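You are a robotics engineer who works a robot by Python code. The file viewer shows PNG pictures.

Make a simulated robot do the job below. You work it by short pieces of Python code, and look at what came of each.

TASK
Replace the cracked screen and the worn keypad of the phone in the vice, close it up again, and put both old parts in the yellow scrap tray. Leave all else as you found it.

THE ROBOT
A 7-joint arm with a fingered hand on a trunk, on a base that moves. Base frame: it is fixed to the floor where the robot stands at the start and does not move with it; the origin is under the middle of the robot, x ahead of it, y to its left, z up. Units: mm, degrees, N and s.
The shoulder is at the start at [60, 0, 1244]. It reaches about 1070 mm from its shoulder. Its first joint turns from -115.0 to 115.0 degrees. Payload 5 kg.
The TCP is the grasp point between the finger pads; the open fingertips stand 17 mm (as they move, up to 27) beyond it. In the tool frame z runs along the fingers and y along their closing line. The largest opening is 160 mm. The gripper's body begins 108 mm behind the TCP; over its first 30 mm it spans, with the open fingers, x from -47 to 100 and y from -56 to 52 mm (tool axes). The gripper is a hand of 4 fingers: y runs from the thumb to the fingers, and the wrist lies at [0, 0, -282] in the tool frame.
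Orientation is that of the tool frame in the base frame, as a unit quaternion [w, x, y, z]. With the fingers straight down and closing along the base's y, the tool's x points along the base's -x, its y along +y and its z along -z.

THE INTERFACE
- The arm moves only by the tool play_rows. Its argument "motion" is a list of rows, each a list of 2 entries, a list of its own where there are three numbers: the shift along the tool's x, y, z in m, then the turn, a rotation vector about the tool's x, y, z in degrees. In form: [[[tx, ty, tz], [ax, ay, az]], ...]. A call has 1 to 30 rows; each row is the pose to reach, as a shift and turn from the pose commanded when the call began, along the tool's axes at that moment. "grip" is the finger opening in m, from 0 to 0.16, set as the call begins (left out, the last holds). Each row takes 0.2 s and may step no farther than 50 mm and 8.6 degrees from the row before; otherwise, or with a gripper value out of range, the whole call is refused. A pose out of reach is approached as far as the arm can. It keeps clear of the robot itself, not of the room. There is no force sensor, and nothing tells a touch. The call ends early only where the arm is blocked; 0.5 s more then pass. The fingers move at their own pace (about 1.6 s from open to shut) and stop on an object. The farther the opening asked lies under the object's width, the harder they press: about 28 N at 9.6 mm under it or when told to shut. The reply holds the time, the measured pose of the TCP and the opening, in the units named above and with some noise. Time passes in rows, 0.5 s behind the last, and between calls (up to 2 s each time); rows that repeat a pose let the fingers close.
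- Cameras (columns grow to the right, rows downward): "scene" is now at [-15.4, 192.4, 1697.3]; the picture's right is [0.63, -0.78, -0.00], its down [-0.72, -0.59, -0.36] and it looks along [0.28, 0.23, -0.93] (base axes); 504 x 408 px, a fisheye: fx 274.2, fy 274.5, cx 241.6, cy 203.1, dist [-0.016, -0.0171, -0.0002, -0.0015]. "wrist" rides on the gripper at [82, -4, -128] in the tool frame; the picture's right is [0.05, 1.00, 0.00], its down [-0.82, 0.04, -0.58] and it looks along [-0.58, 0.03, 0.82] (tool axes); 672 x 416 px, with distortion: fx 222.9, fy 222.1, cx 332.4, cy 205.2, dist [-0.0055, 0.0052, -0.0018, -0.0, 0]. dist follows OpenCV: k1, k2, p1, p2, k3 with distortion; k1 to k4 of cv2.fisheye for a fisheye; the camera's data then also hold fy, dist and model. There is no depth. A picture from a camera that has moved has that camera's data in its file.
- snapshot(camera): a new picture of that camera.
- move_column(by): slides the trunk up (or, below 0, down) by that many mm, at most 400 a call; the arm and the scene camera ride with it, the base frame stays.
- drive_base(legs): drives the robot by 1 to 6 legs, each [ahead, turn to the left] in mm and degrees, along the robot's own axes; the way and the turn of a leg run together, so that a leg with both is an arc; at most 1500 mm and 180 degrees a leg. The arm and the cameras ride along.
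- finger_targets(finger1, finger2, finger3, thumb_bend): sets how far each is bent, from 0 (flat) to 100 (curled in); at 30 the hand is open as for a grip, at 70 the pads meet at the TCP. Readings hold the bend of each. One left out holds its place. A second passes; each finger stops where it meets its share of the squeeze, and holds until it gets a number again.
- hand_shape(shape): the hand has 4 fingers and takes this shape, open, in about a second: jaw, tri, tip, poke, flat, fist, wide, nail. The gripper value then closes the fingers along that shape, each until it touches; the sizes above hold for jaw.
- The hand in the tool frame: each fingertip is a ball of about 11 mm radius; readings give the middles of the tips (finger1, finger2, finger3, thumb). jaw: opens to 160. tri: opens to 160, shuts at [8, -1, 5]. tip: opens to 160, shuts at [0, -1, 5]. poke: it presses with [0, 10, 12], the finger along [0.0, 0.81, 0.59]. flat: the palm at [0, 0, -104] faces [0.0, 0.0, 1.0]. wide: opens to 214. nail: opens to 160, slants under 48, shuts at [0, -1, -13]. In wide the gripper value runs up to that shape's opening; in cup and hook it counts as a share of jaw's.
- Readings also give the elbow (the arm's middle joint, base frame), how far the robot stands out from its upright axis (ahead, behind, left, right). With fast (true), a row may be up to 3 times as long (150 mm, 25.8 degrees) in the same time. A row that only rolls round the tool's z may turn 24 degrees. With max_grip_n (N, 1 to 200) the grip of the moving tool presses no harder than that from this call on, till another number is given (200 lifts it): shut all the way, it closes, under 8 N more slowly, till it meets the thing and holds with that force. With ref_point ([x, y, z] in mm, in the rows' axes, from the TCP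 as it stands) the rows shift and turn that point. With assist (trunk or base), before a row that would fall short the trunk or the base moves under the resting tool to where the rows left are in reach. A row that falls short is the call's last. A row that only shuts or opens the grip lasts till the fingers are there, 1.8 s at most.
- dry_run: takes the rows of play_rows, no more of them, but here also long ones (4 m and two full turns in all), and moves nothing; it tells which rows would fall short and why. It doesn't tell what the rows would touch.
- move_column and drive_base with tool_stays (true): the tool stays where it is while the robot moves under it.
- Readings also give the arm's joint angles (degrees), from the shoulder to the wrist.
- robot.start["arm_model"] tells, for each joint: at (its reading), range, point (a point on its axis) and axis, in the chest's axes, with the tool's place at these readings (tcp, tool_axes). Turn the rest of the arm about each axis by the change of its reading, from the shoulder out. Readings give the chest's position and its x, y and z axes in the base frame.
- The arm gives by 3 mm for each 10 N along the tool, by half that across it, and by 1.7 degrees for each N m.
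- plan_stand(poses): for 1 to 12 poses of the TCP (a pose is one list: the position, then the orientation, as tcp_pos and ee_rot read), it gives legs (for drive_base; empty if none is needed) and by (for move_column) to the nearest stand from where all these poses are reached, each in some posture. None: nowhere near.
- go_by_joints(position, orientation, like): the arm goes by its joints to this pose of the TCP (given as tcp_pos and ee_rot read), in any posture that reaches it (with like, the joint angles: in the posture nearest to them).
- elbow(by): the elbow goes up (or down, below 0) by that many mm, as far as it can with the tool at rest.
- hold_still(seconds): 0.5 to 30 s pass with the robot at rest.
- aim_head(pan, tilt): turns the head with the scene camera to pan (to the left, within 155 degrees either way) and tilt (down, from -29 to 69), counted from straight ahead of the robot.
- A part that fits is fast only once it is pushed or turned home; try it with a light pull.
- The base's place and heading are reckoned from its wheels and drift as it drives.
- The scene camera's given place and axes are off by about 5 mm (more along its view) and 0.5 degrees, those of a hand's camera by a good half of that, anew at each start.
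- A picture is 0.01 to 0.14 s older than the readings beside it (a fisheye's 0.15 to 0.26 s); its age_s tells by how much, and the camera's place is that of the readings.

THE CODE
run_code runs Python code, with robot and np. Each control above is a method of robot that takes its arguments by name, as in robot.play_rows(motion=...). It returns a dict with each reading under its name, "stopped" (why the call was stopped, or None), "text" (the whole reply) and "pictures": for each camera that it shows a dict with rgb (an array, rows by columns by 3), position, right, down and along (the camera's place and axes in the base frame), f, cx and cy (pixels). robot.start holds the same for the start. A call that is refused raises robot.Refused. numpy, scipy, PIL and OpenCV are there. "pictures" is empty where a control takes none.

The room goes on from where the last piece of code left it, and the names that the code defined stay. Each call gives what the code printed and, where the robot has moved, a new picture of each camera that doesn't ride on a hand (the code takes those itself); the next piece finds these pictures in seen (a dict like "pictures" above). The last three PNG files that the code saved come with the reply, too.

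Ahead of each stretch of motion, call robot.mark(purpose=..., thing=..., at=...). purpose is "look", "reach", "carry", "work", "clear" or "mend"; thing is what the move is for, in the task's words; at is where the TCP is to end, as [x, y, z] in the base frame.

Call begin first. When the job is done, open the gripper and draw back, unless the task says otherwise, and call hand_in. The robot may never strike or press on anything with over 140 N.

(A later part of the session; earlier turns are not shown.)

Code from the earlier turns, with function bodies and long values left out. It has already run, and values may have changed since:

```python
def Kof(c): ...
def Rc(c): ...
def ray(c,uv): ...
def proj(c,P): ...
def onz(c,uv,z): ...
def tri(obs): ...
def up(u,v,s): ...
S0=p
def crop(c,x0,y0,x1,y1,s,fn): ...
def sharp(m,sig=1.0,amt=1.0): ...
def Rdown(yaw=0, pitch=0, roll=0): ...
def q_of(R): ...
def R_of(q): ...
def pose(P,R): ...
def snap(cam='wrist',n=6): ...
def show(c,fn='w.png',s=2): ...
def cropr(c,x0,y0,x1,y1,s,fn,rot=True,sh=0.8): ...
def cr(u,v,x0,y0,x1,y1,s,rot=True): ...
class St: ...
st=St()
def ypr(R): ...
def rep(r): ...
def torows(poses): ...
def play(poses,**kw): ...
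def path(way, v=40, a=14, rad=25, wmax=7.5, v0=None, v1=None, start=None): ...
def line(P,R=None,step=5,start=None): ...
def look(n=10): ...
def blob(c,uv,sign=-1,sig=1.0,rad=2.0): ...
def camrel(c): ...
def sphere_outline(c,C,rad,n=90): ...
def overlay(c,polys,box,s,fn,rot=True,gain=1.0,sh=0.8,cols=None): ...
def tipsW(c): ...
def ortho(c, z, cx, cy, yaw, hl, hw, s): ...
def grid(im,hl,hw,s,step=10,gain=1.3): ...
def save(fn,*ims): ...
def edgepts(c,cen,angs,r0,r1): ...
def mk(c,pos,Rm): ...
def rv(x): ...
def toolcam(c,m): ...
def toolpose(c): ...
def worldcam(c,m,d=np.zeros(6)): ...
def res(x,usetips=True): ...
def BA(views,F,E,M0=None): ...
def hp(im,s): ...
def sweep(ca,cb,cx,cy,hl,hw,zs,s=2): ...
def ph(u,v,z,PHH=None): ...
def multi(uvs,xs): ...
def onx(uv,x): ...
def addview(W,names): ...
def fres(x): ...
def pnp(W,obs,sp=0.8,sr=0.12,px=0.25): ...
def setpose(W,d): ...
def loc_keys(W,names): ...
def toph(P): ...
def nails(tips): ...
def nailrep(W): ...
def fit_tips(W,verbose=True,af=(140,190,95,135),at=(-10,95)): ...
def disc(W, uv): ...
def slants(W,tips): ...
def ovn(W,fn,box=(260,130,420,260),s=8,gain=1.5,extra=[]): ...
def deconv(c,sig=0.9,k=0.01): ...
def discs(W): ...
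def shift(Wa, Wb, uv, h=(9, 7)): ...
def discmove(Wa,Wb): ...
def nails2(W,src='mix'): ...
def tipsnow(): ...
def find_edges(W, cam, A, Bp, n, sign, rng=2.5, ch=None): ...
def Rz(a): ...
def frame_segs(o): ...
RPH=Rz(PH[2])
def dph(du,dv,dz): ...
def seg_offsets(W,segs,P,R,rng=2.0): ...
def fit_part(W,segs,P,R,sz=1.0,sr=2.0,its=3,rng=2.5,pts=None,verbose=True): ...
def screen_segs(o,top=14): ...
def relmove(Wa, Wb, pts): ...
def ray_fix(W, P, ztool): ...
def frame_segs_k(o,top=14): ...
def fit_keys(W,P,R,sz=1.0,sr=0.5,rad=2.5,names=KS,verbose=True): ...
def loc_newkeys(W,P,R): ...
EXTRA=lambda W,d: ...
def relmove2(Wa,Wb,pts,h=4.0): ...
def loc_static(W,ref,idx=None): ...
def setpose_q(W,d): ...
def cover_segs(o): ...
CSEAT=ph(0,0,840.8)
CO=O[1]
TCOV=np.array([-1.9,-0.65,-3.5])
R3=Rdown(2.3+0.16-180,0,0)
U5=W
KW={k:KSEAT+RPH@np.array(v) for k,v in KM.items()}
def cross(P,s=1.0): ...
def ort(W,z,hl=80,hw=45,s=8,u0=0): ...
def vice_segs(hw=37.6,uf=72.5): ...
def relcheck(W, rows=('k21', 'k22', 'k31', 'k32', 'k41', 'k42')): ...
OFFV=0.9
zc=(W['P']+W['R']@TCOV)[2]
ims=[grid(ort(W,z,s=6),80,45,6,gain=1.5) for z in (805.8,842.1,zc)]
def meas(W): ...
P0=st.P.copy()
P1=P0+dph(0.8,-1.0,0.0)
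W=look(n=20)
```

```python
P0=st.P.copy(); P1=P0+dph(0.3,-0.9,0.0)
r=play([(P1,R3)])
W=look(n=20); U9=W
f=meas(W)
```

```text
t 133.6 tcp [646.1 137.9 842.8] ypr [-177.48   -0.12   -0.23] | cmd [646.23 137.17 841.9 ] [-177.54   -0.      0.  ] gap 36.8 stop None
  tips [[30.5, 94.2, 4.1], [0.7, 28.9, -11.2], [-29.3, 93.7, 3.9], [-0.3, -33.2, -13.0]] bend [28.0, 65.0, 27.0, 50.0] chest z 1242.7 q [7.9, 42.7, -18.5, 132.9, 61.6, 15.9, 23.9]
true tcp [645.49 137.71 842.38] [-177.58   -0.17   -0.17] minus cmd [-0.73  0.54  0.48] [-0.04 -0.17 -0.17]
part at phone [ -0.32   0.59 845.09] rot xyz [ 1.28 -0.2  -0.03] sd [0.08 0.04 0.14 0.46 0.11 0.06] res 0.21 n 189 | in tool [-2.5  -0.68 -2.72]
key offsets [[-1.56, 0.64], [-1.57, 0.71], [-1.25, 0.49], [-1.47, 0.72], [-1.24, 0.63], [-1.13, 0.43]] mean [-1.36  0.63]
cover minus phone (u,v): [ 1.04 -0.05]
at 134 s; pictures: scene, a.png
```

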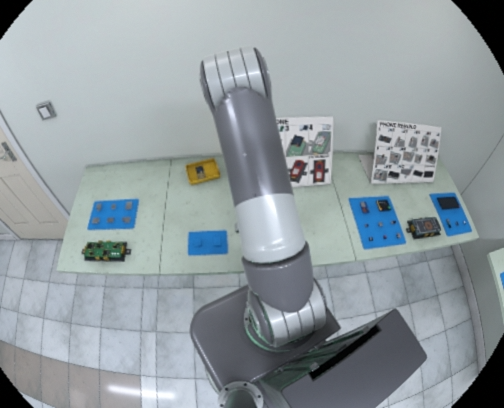

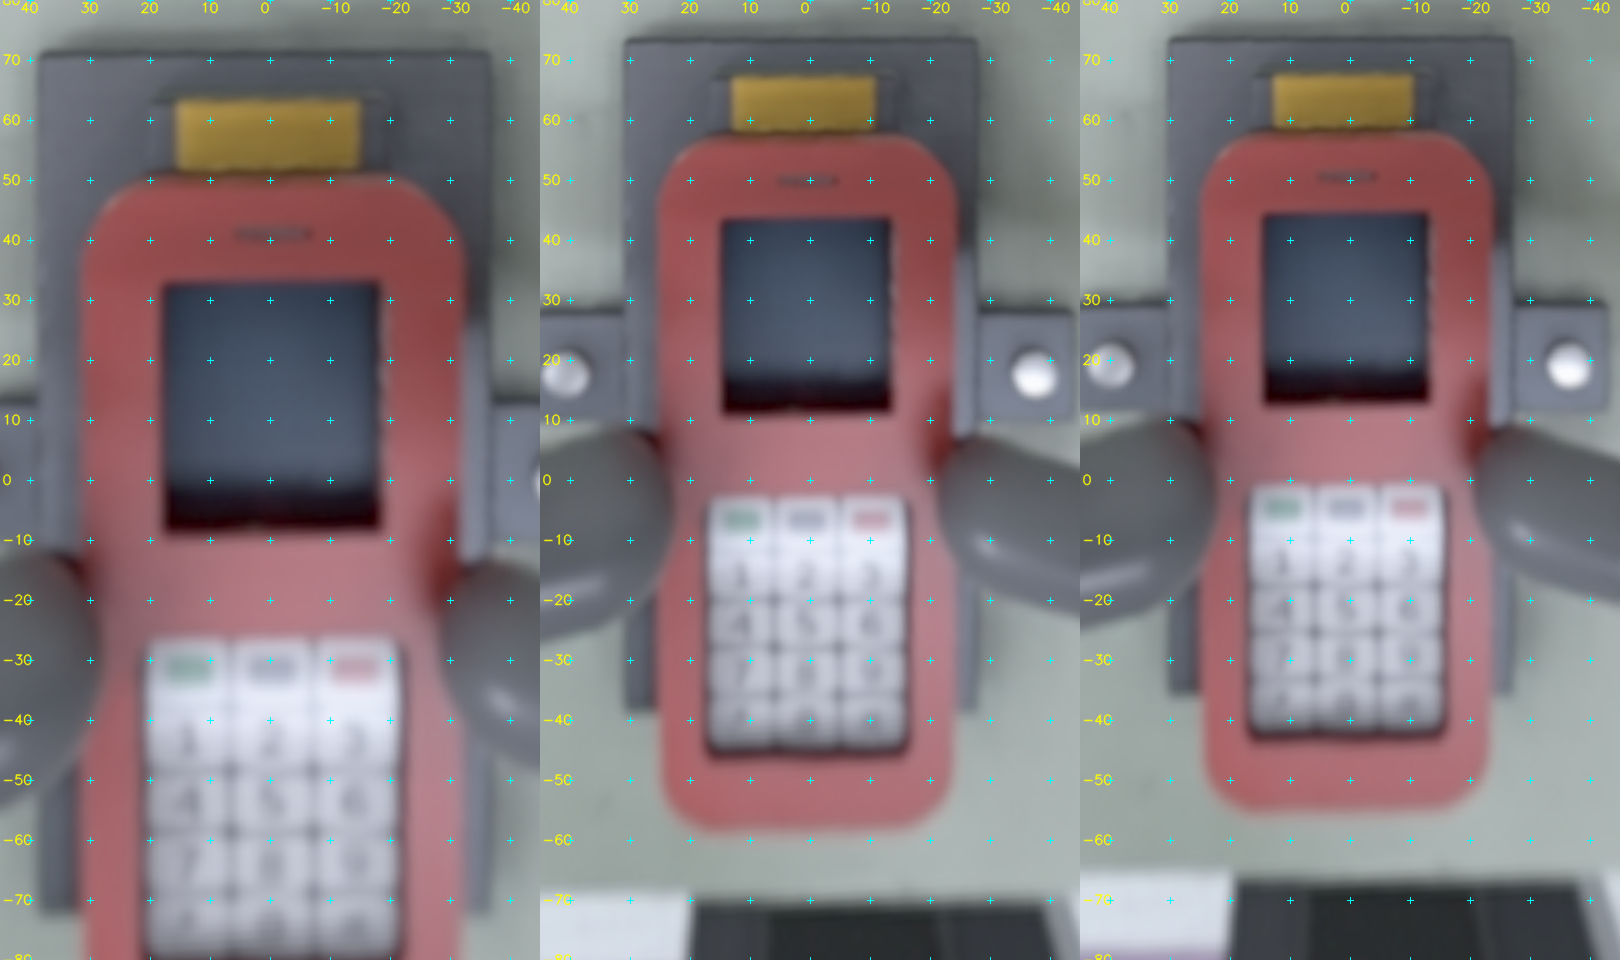

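```python
OFFV=0.7
P0=st.P.copy(); P1=P0+dph(-0.6,0.1,-2.4)
r=play([(P0+dph(-0.5,0,-1.0),R3),(P1,R3)])
W=look(n=20); U10=W
def relcheck(W,rows=('k21','k22','k31','k32','k41','k42'),du=-1.0):
    out=[]
    for k in rows:
        p=KW[k]+dph(du,OFFV,0)
        uv=blob(W,proj(W['cam'],p)[0],rad=2.5)
        q=onz(W['cam'],uv,p[2])[0]
        out.append((RPH.T@(q-KW[k]))[:2])
    out=np.array(out); print('key offsets',np.round(out,2).tolist(),'mean',np.round(np.median(out,0),2))
    return np.median(out,0)
f=meas(W)
```

```text
t 134.3 tcp [645.2 137.8 839. ] ypr [-177.59   -0.     -0.23] | cmd [645.62 137.25 839.5 ] [-177.54   -0.      0.  ] gap 36.8 stop None
  tips [[30.5, 94.2, 4.1], [0.7, 28.9, -11.2], [-29.3, 93.7, 3.9], [-0.3, -33.2, -13.0]] bend [28.0, 65.0, 27.0, 50.0] chest z 1242.7 q [8.6, 43.0, -17.8, 132.8, 62.3, 15.3, 23.4]
true tcp [644.99 137.99 839.06] [-177.58   -0.12   -0.15] minus cmd [-0.63  0.74 -0.44] [-0.04 -0.12 -0.15]
part at phone [ -0.78   0.84 841.86] rot xyz [1.35 0.21 0.12] sd [0.07 0.04 0.13 0.5  0.12 0.05] res 0.18 n 189 | in tool [-2.47 -0.63 -2.8 ]
key offsets [[-0.9, 0.63], [-0.91, 0.78], [-0.99, 0.55], [-0.9, 0.71], [-0.9, 0.7], [-0.58, 0.57]] mean [-0.9   0.67]
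cover minus phone (u,v): [0.12 0.17]
at 134 s; pictures: scene, a.png
```

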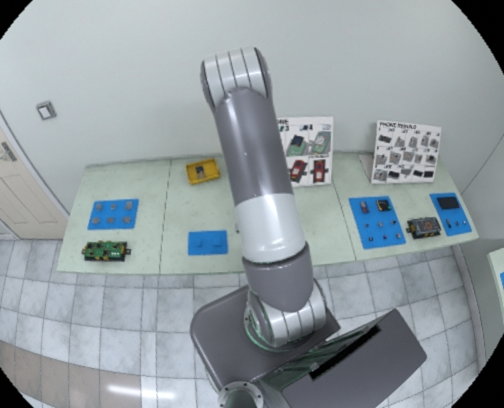

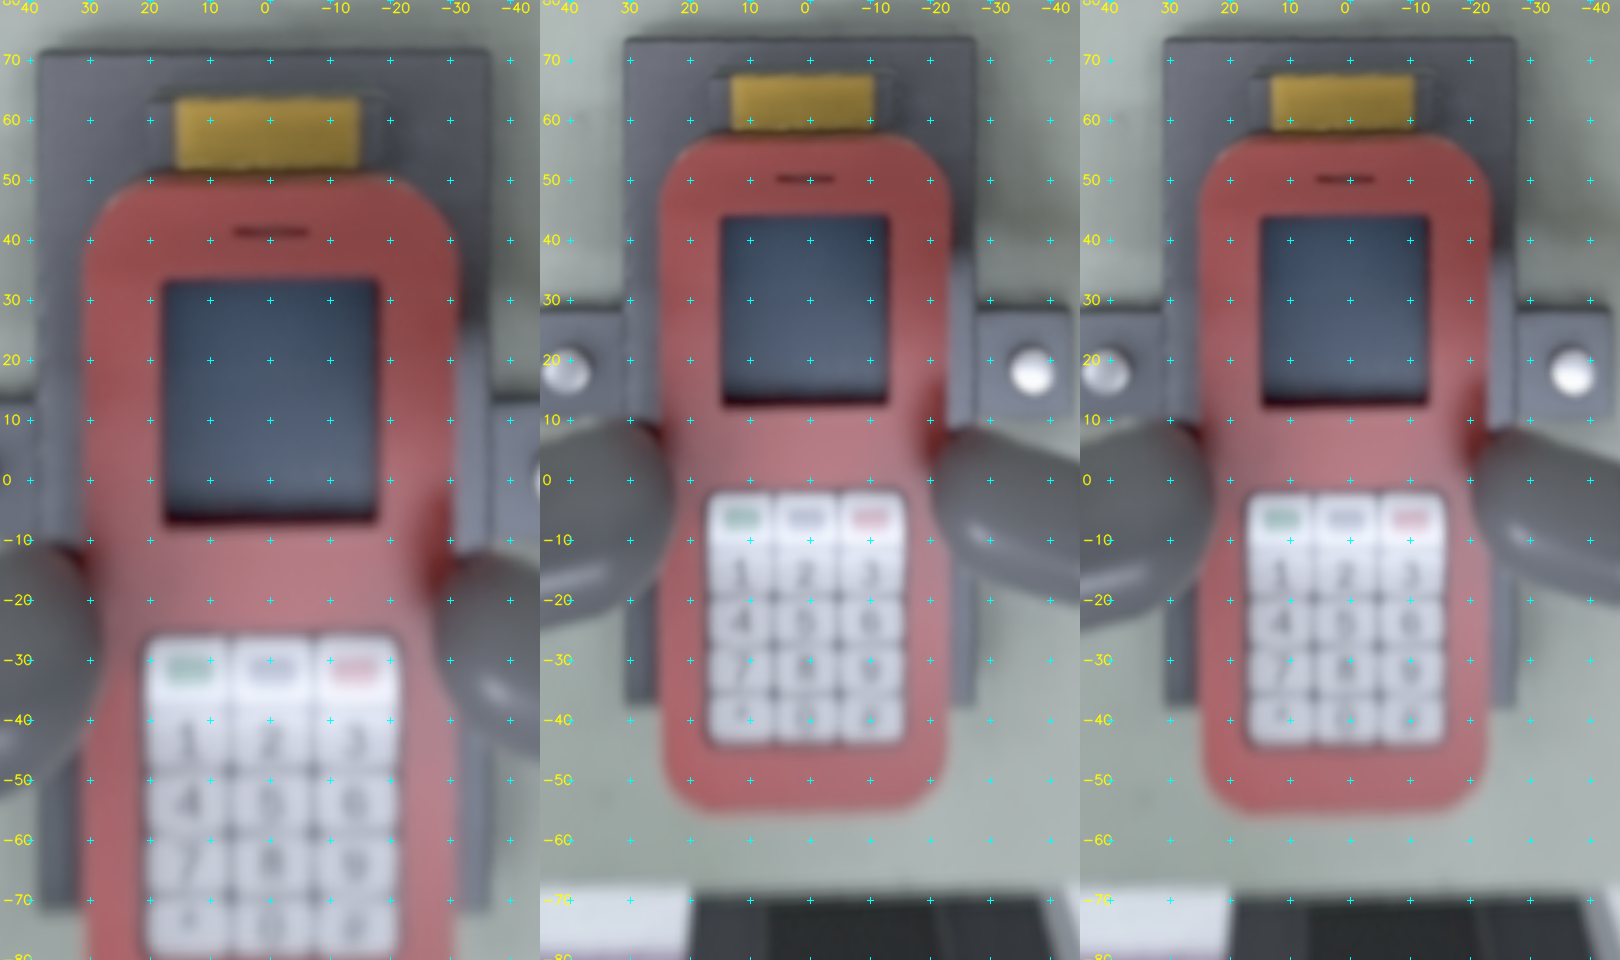

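```python
robot.mark(purpose='work',thing='front cover',at=[645.0,138.0,837.5])
P0=st.P.copy()
r=play([(P0+dph(0,0,-d),R3) for d in (1.5,3.2,5.0,6.0)])
W=look(n=20); U11=W
f=meas(W)
nails2(W)
```

```text
t 135.2 tcp [645.7 137.5 836.6] ypr [-177.48   -0.23   -0.22] | cmd [645.62 137.25 833.5 ] [-177.54   -0.      0.  ] gap 37.1 stop None
  tips [[30.5, 94.2, 4.1], [0.4, 29.2, -12.1], [-29.3, 93.7, 3.9], [-0.3, -33.2, -13.0]] bend [28.0, 66.0, 27.0, 50.0] chest z 1243.1 q [9.6, 43.3, -16.8, 132.7, 63.2, 14.6, 22.6]
true tcp [645.13 137.71 836.64] [-177.51   -0.28   -0.12] minus cmd [-0.49  0.46  3.14] [ 0.03 -0.28 -0.12]
part at phone [ -0.52   0.99 840.14] rot xyz [0.96 0.12 0.14] sd [0.07 0.04 0.13 0.51 0.12 0.05] res 0.16 n 190 | in tool [-2.33 -1.07 -3.51]
key offsets [[-0.45, 0.71], [-0.55, 0.87], [-0.42, 0.71], [-0.42, 0.88], [-0.38, 0.72], [-0.07, 0.76]] mean [-0.42  0.74]
cover minus phone (u,v): [-0.1   0.25]
centres [  0.    28.94 -11.79] [  0.   -33.44 -13.28] nails tool [ 0.   23.94 -1.44] [  0.   -27.44  -0.48]
   nails phone [  1.9  -24.01 838.03] [  1.73  27.38 837.18]
at 135 s; pictures: scene, a.png
```

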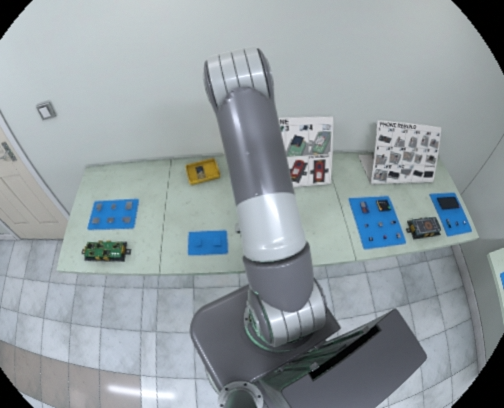

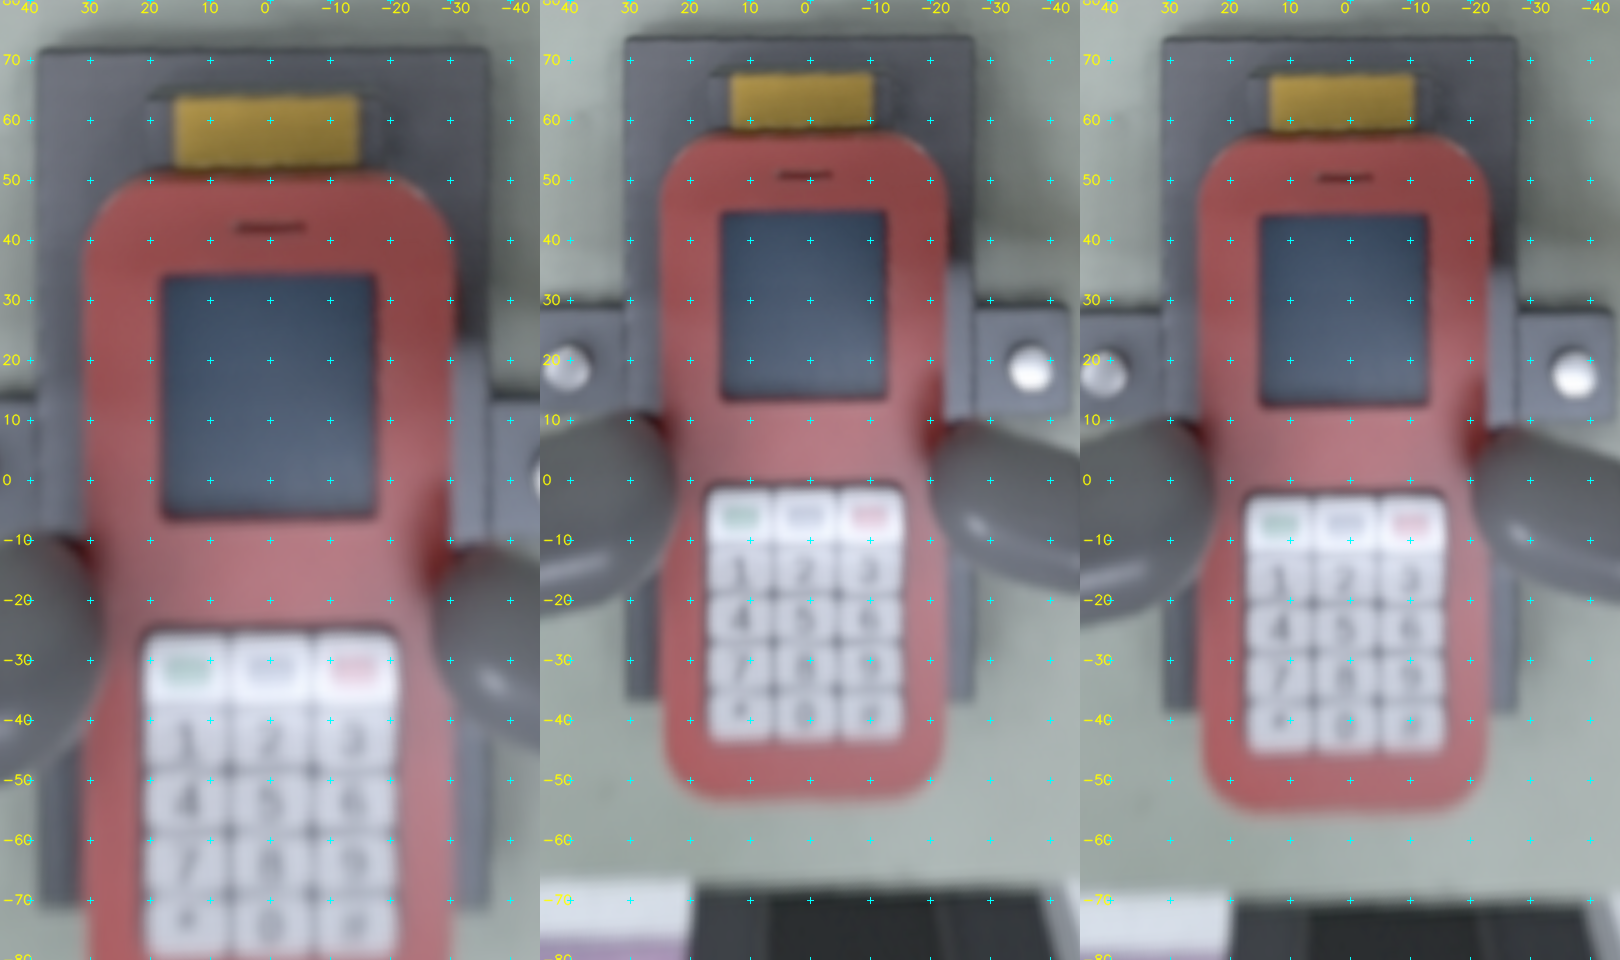

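```python
P0=st.P.copy()
r=play([(P0+dph(0,0,-d),R3) for d in (2.0,4.0)])
W=look(n=20); U12=W
f=meas(W)
nails2(W)
```

```text
t 135.9 tcp [646.8 137.5 836.2] ypr [-177.59   -0.35   -0.11] | cmd [645.62 137.25 829.5 ] [-177.54   -0.      0.  ] gap 39.4 stop None
  tips [[30.5, 94.2, 4.1], [-0.7, 28.2, -12.6], [-29.3, 93.7, 3.9], [-0.4, -33.0, -14.1]] bend [28.0, 66.0, 27.0, 50.0] chest z 1243.2 q [10.1, 43.4, -16.2, 132.6, 63.9, 14.0, 22.2]
true tcp [645.41 137.57 835.74] [-177.63   -0.36   -0.09] minus cmd [-0.21  0.32  6.24] [-0.09 -0.36 -0.09]
part at phone [ -0.13   0.75 840.56] rot xyz [0.5  0.12 0.04] sd [0.07 0.03 0.12 0.47 0.11 0.05] res 0.12 n 181 | in tool [-2.2  -0.98 -4.83]
key offsets [[-0.62, 0.5], [-0.72, 0.65], [-0.7, 0.49], [-0.8, 0.64], [-0.48, 0.56], [-0.16, 0.45]] mean [-0.66  0.53]
cover minus phone (u,v): [0.54 0.22]
centres [  0.    28.64 -12.82] [  0.   -33.29 -14.35] nails tool [ 0.   23.64 -2.47] [  0.   -27.29  -1.55]
   nails phone [  2.12 -23.86 838.17] [  2.06  27.07 837.33]
at 136 s; pictures: scene, a.png
```

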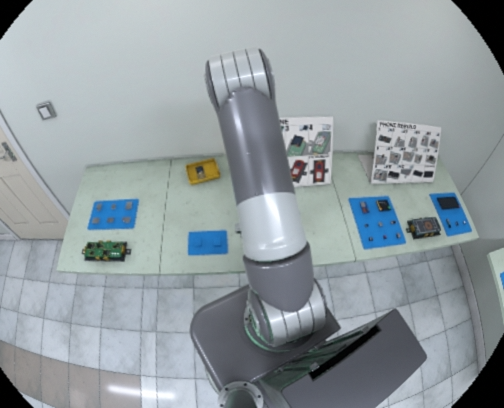

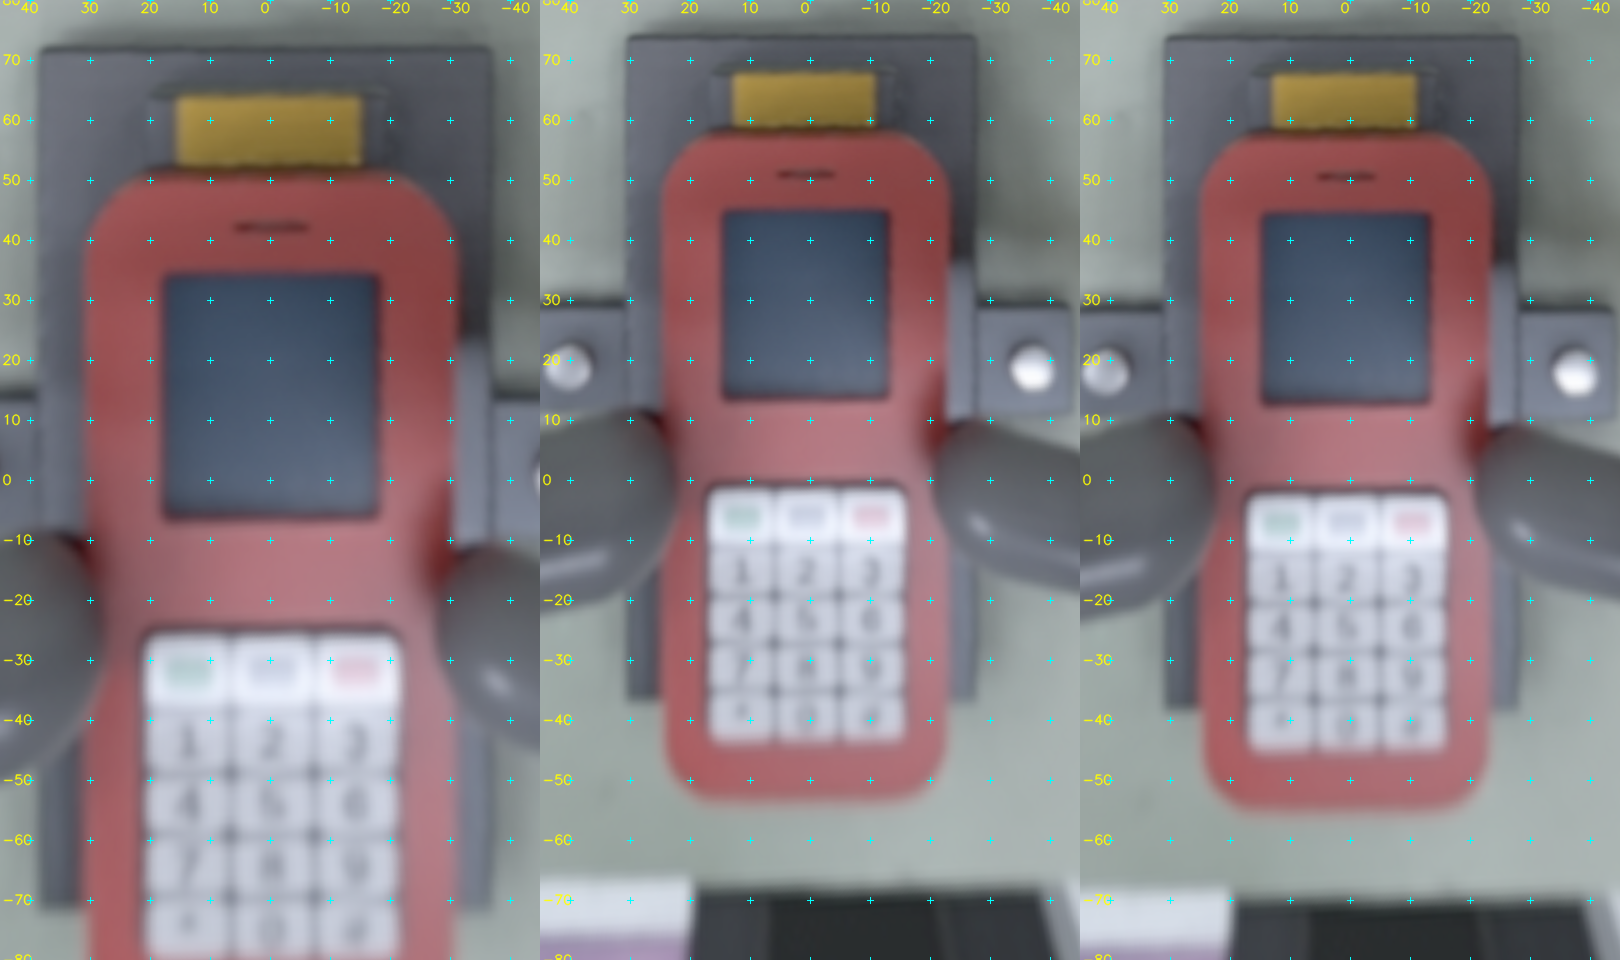

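```python
robot.mark(purpose='work',thing='front cover',at=[645.0,137.7,839.0])
P0=st.P.copy()
r=play([(P0+dph(0,0,d),R3) for d in (4.0,7.5,9.7)])
W=look(n=20); U13=W
f=meas(W)
nails2(W)
```

```text
t 136.8 tcp [645.3 137.5 838.7] ypr [-177.59   -0.12   -0.11] | cmd [645.62 137.25 839.2 ] [-177.54   -0.      0.  ] gap 35.9 stop None
  tips [[30.5, 94.2, 4.1], [0.0, 29.3, -11.5], [-29.3, 93.7, 3.9], [0.3, -32.9, -13.2]] bend [28.0, 65.0, 27.0, 50.0] chest z 1242.8 q [8.9, 43.1, -17.5, 132.8, 62.6, 15.0, 23.2]
true tcp [644.96 137.73 838.2 ] [-177.62   -0.13   -0.07] minus cmd [-0.67  0.48 -1.  ] [-0.08 -0.13 -0.07]
part at phone [ -0.64   1.22 840.95] rot xyz [0.56 0.03 0.  ] sd [0.07 0.04 0.13 0.55 0.12 0.05] res 0.16 n 188 | in tool [-2.29 -1.27 -2.75]
key offsets [[-1.01, 0.91], [-1.2, 1.05], [-1.01, 0.92], [-1.12, 1.06], [-1.22, 0.92], [-0.91, 0.93]] mean [-1.06  0.93]
cover minus phone (u,v): [0.43 0.29]
centres [  0.    29.01 -11.02] [  0.   -33.38 -13.03] nails tool [ 0.   24.01 -0.67] [  0.   -27.38  -0.23]
   nails phone [  1.69 -24.05 838.84] [  1.61  27.34 838.47]
at 137 s; pictures: scene, a.png
```

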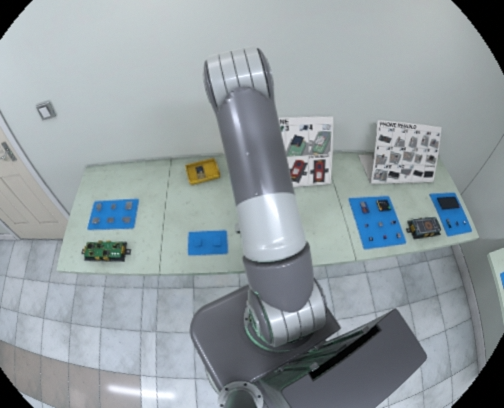

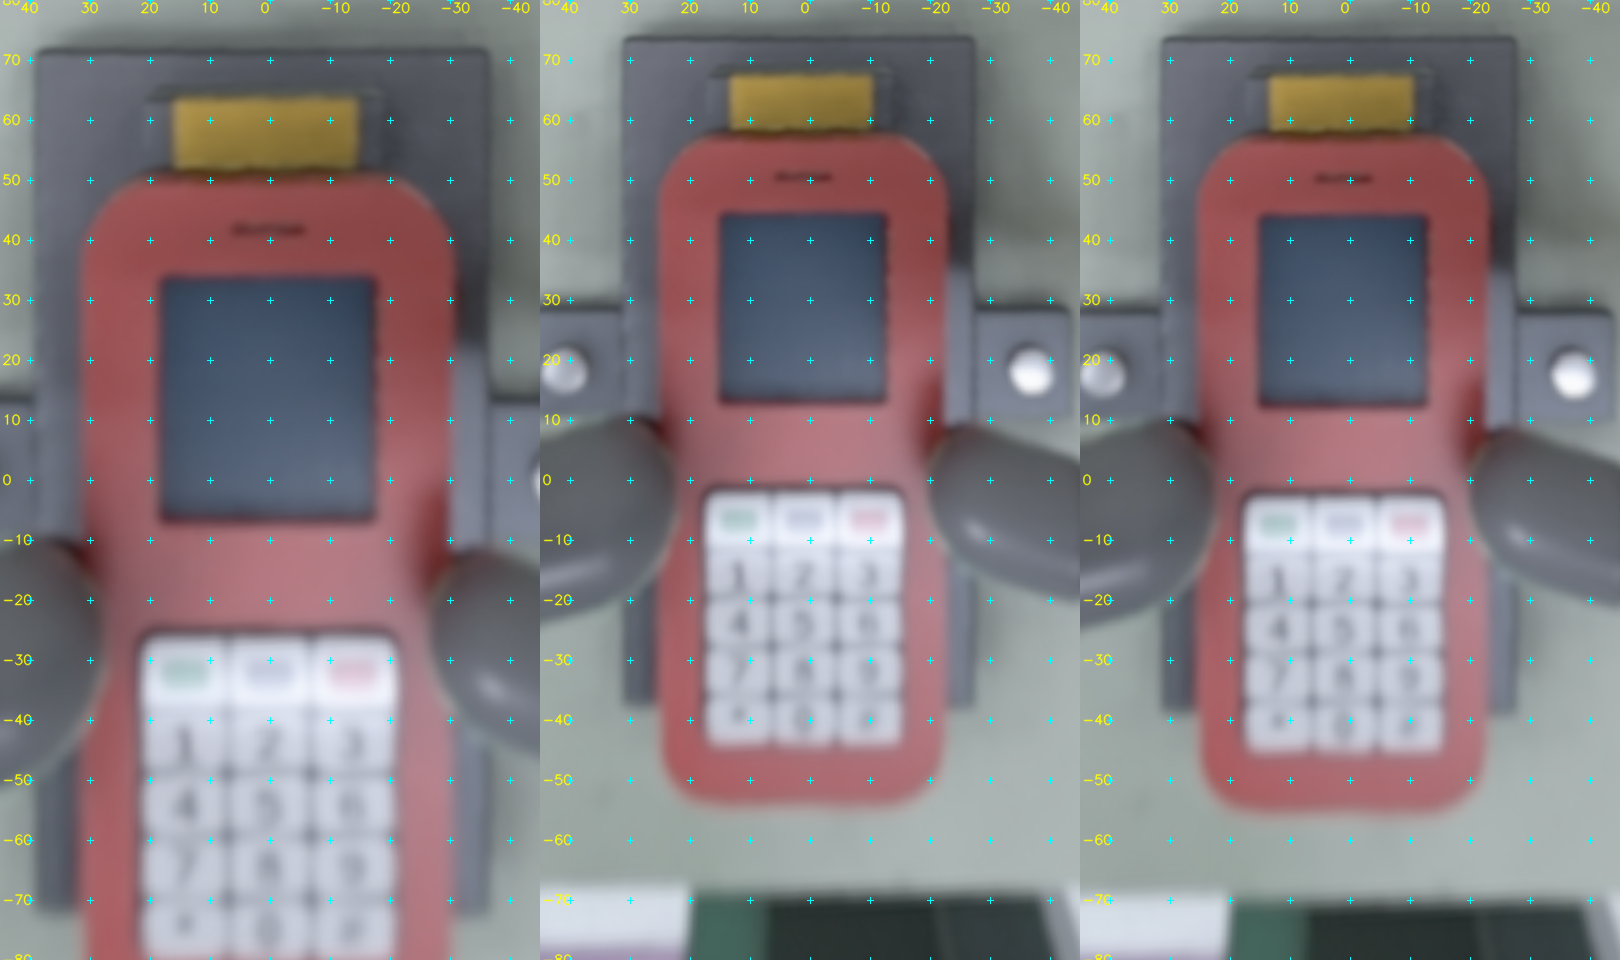

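```python
P0=st.P.copy()
r=play([(P0+dph(0,0,1.5),R3)])
W=look(n=20); U14=W
f=meas(W)
nails2(W)
```

```text
t 137.3 tcp [647.1 137.8 839.4] ypr [-177.59   -0.23   -0.11] | cmd [645.62 137.25 840.7 ] [-177.54   -0.      0.  ] gap 35.5 stop None
  tips [[30.5, 94.2, 4.1], [0.0, 29.3, -11.5], [-29.3, 93.7, 3.9], [0.3, -32.9, -13.2]] bend [28.0, 65.0, 27.0, 50.0] chest z 1243.0 q [8.6, 43.0, -17.7, 132.8, 62.3, 15.2, 23.4]
true tcp [646.11 137.24 839.44] [-177.6    -0.22   -0.1 ] minus cmd [ 0.48 -0.   -1.26] [-0.06 -0.22 -0.1 ]
part at phone [  0.45   0.41 840.53] rot xyz [ 0.72 -0.11  0.07] sd [0.08 0.04 0.14 0.55 0.12 0.05] res 0.19 n 188 | in tool [-2.33 -0.98 -1.09]
key offsets [[0.14, 0.15], [0.14, 0.34], [0.21, 0.06], [0.0, 0.39], [0.17, 0.19], [0.39, 0.09]] mean [0.16 0.17]
cover minus phone (u,v): [0.29 0.24]
centres [  0.   29.3 -11.5] [  0.   -33.32 -13.  ] nails tool [ 0.   24.3  -1.15] [  0.   -27.32  -0.2 ]
   nails phone [  2.82 -24.87 840.55] [  2.73  26.75 839.69]
at 137 s; pictures: scene, a.png
```

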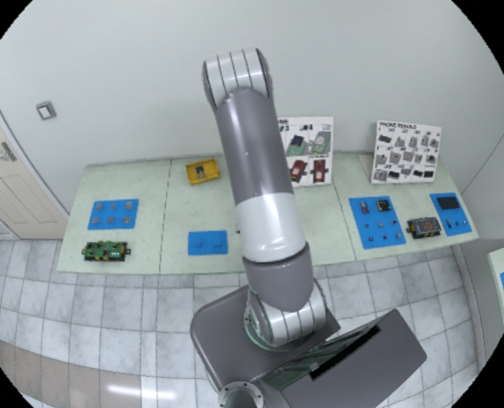

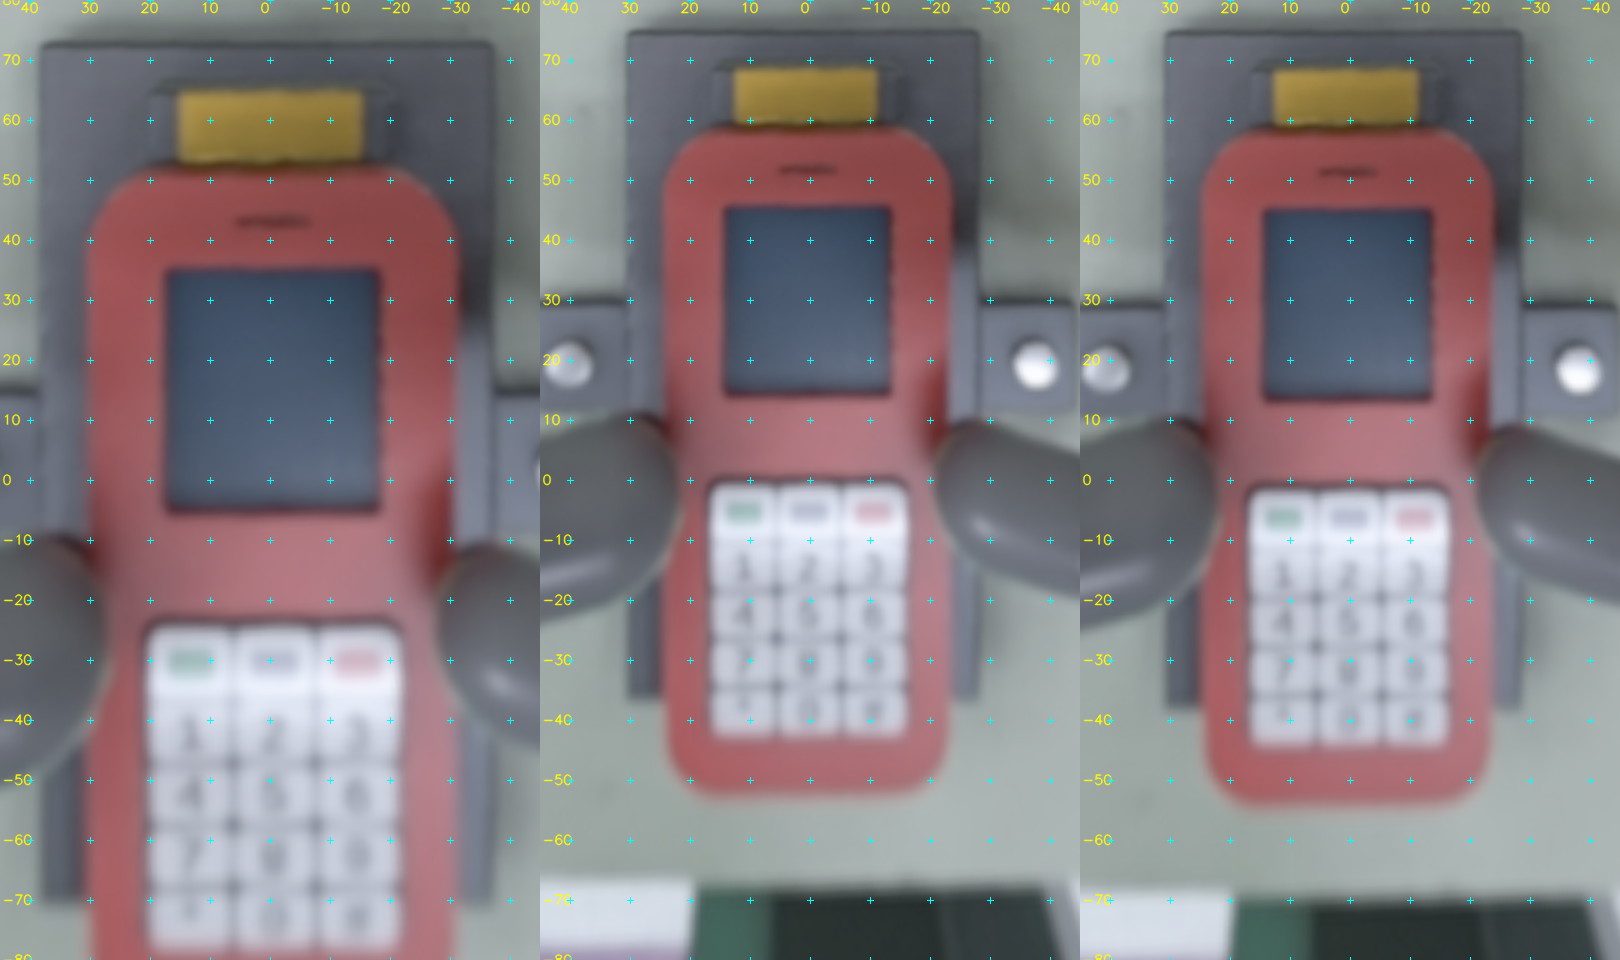

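```python
robot.mark(purpose='clear',thing='front cover',at=[610.0,137.0,990.0])
P0=st.P.copy()
r=play([(P0+dph(0,0,d),R3) for d in (0.0,4,16,34,46)],grip=0.045)
W=look(n=20); U15=W
setpose(W,np.zeros(6))
f=fit_part(W,cover_segs(CO),CSEAT,RPH,rng=3)
k=relcheck(W,du=-0.3)
ims=[grid(ort(W,z,s=6),80,45,6,gain=1.5) for z in (805.8,840.8)]
save('a.png',*ims)
overlay(W,[],(250,60,410,240),6,'o.png',gain=1.3)
```

```text
t 139.6 tcp [647.1 136.5 888.4] ypr [-177.59   -0.35   -0.11] | cmd [645.62 137.25 886.7 ] [-177.54   -0.      0.  ] gap 46.9 stop None
  tips [[30.6, 125.2, -14.7], [0.0, 31.9, -11.0], [-29.7, 124.1, -15.5], [0.2, -35.9, -13.9]] bend [1.0, 63.0, 2.0, 46.0] chest z 1243.1 q [-0.7, 36.8, -28.4, 135.0, 50.7, 23.2, 31.2]
true tcp [646.44 136.8  888.77] [-177.61   -0.39   -0.13] minus cmd [ 0.82 -0.45  2.07] [-0.07 -0.39 -0.13]
part at phone [  0.76   0.96 841.69] rot xyz [1.92 1.07 0.04] sd [0.11 0.04 0.2  0.84 0.21 0.05] res 0.11 n 215 | in tool [-2.66 -1.89 47.07]
key offsets [[0.21, 0.89], [0.22, 0.73], [0.46, 0.72], [0.35, 0.83], [0.82, 0.92], [1.18, 0.69]] mean [0.4  0.78]
at 140 s; pictures: scene, a.png, o.png
```

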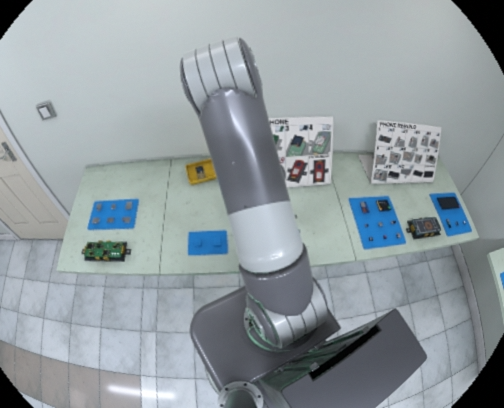

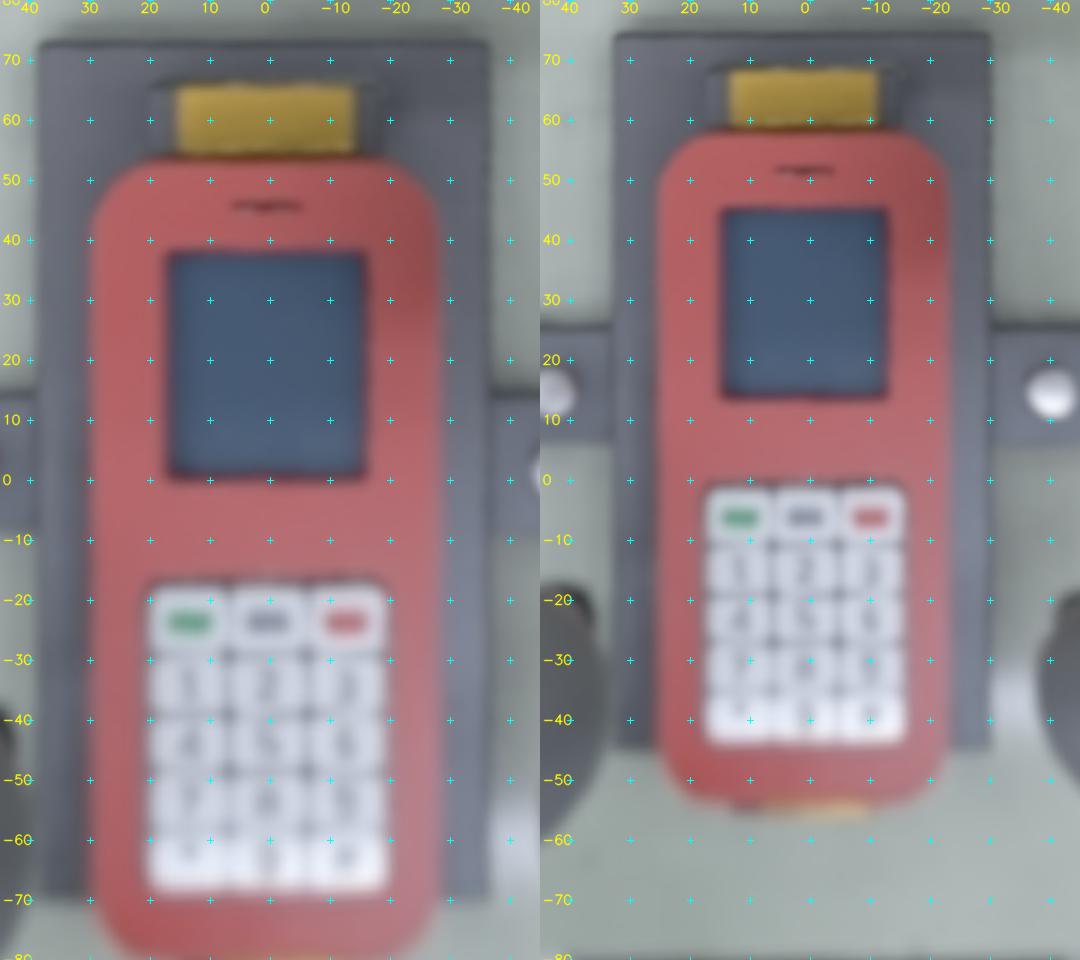

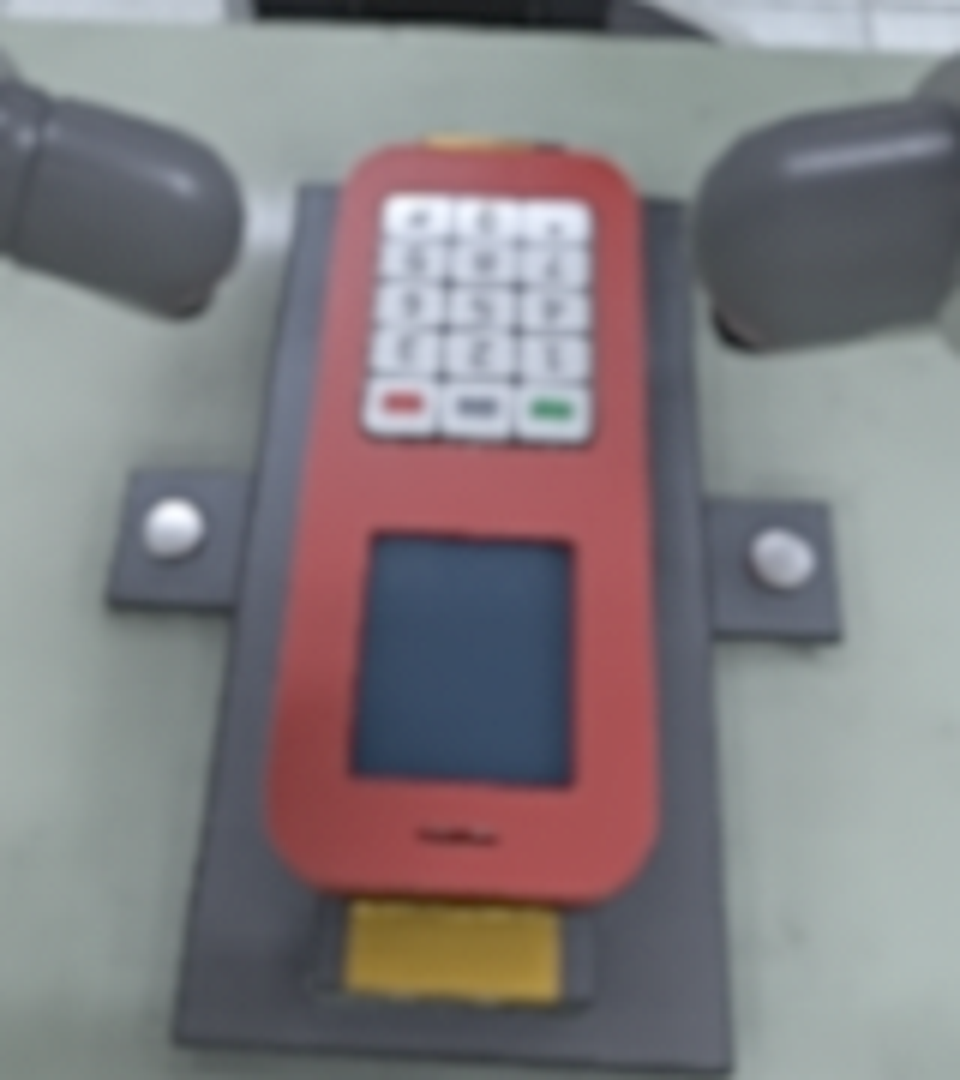

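```python
Pe=np.array([650.0,-20.0,980.0])
robot.mark(purpose='clear',thing='phone',at=[float(x) for x in Pe])
P0=st.P.copy()
ps=path([(np.array([646.0,115.0,935.0]),None),(Pe,R3)],v=36,a=12,rad=30)
r=play(ps,grip=0.16,max_grip_n=200)
W=look(n=12); setpose(W,np.zeros(6)); show(W,'w.png'); U16=W
acc=[]
for i in range(10):
    S=robot.snapshot(camera='scene')
    pic=S['pictures']['scene'] if 'pictures' in S else S
    acc.append(pic['rgb'].astype(np.float32))
im=np.mean(acc,0)
import cv2
from PIL import Image
cr_=im[110:290,50:480]
Image.fromarray(np.clip(cv2.resize(cr_,None,fx=3.6,fy=3.6,interpolation=cv2.INTER_CUBIC),0,255).astype(np.uint8)).save('s.png')
s0=S0['rgb'] if 'rgb' in S0 else None
t=im[150:195,175:230]
Image.fromarray(np.clip(cv2.resize(t,None,fx=14,fy=14,interpolation=cv2.INTER_CUBIC),0,255).astype(np.uint8)).save('t.png')
```

```text
t 141.5 tcp [651.5 -17.7 981.7] ypr [-177.48   -0.23   -0.11] | cmd [650. -20. 980.] [-177.54   -0.      0.  ] gap 159.8 stop None
  tips [[30.6, 125.2, -14.7], [0.0, 91.5, 5.9], [-29.7, 124.1, -15.5], [0.6, -93.1, 3.6]] bend [1.0, 30.0, 2.0, 30.0] chest z 1243.1 q [8.8, 28.3, -44.8, 130.4, 26.8, 39.8, 22.4]
true tcp [649.88 -17.43 981.28] [-177.5    -0.24   -0.09] minus cmd [-0.12  2.57  1.28] [ 0.04 -0.24 -0.09]
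at 141 s; pictures: scene, w.png, s.png, t.png
```

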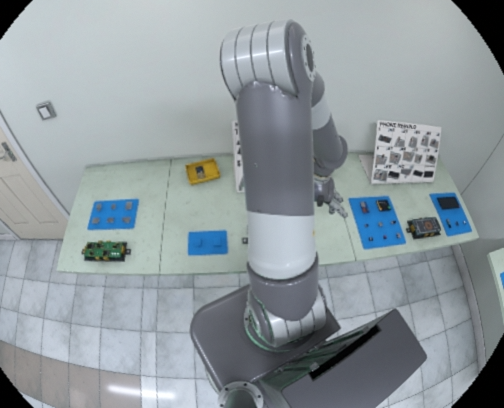

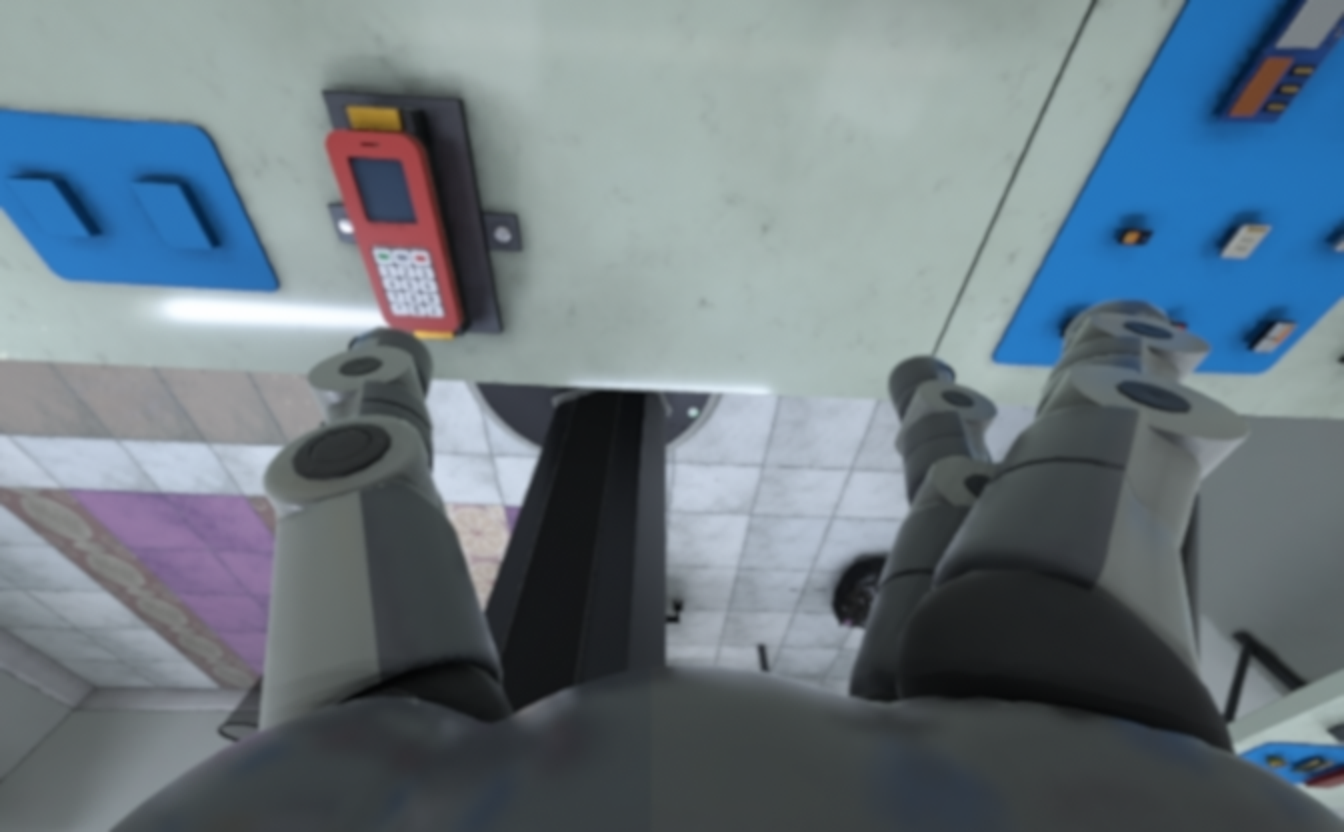

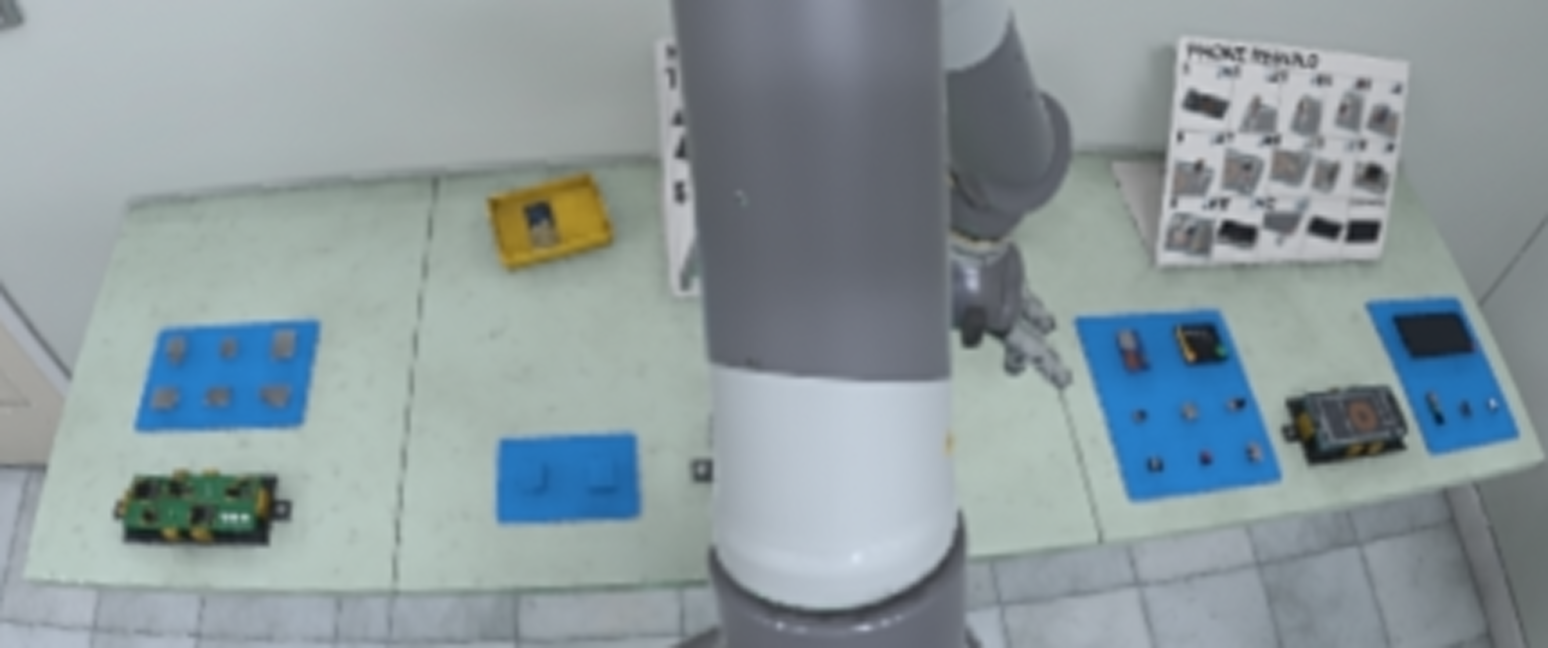

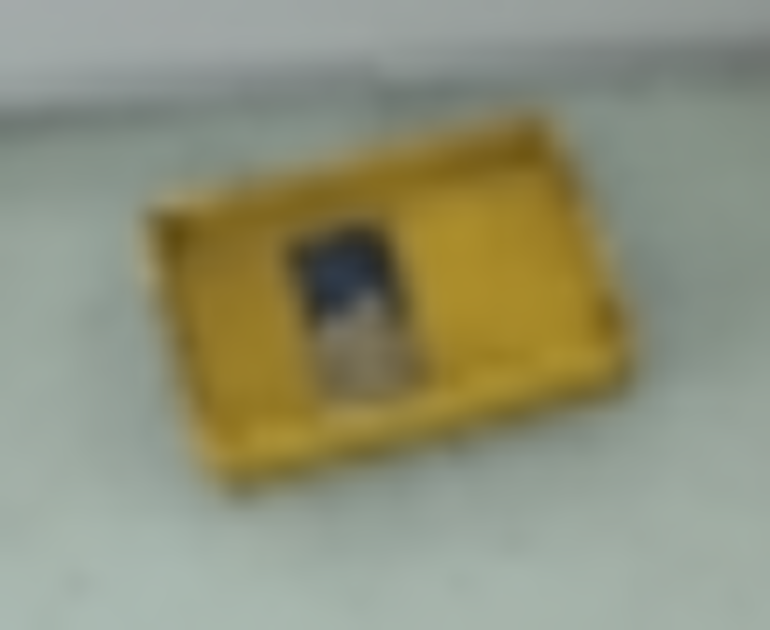

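Request:
hand_in()

```text
Handed in.
```

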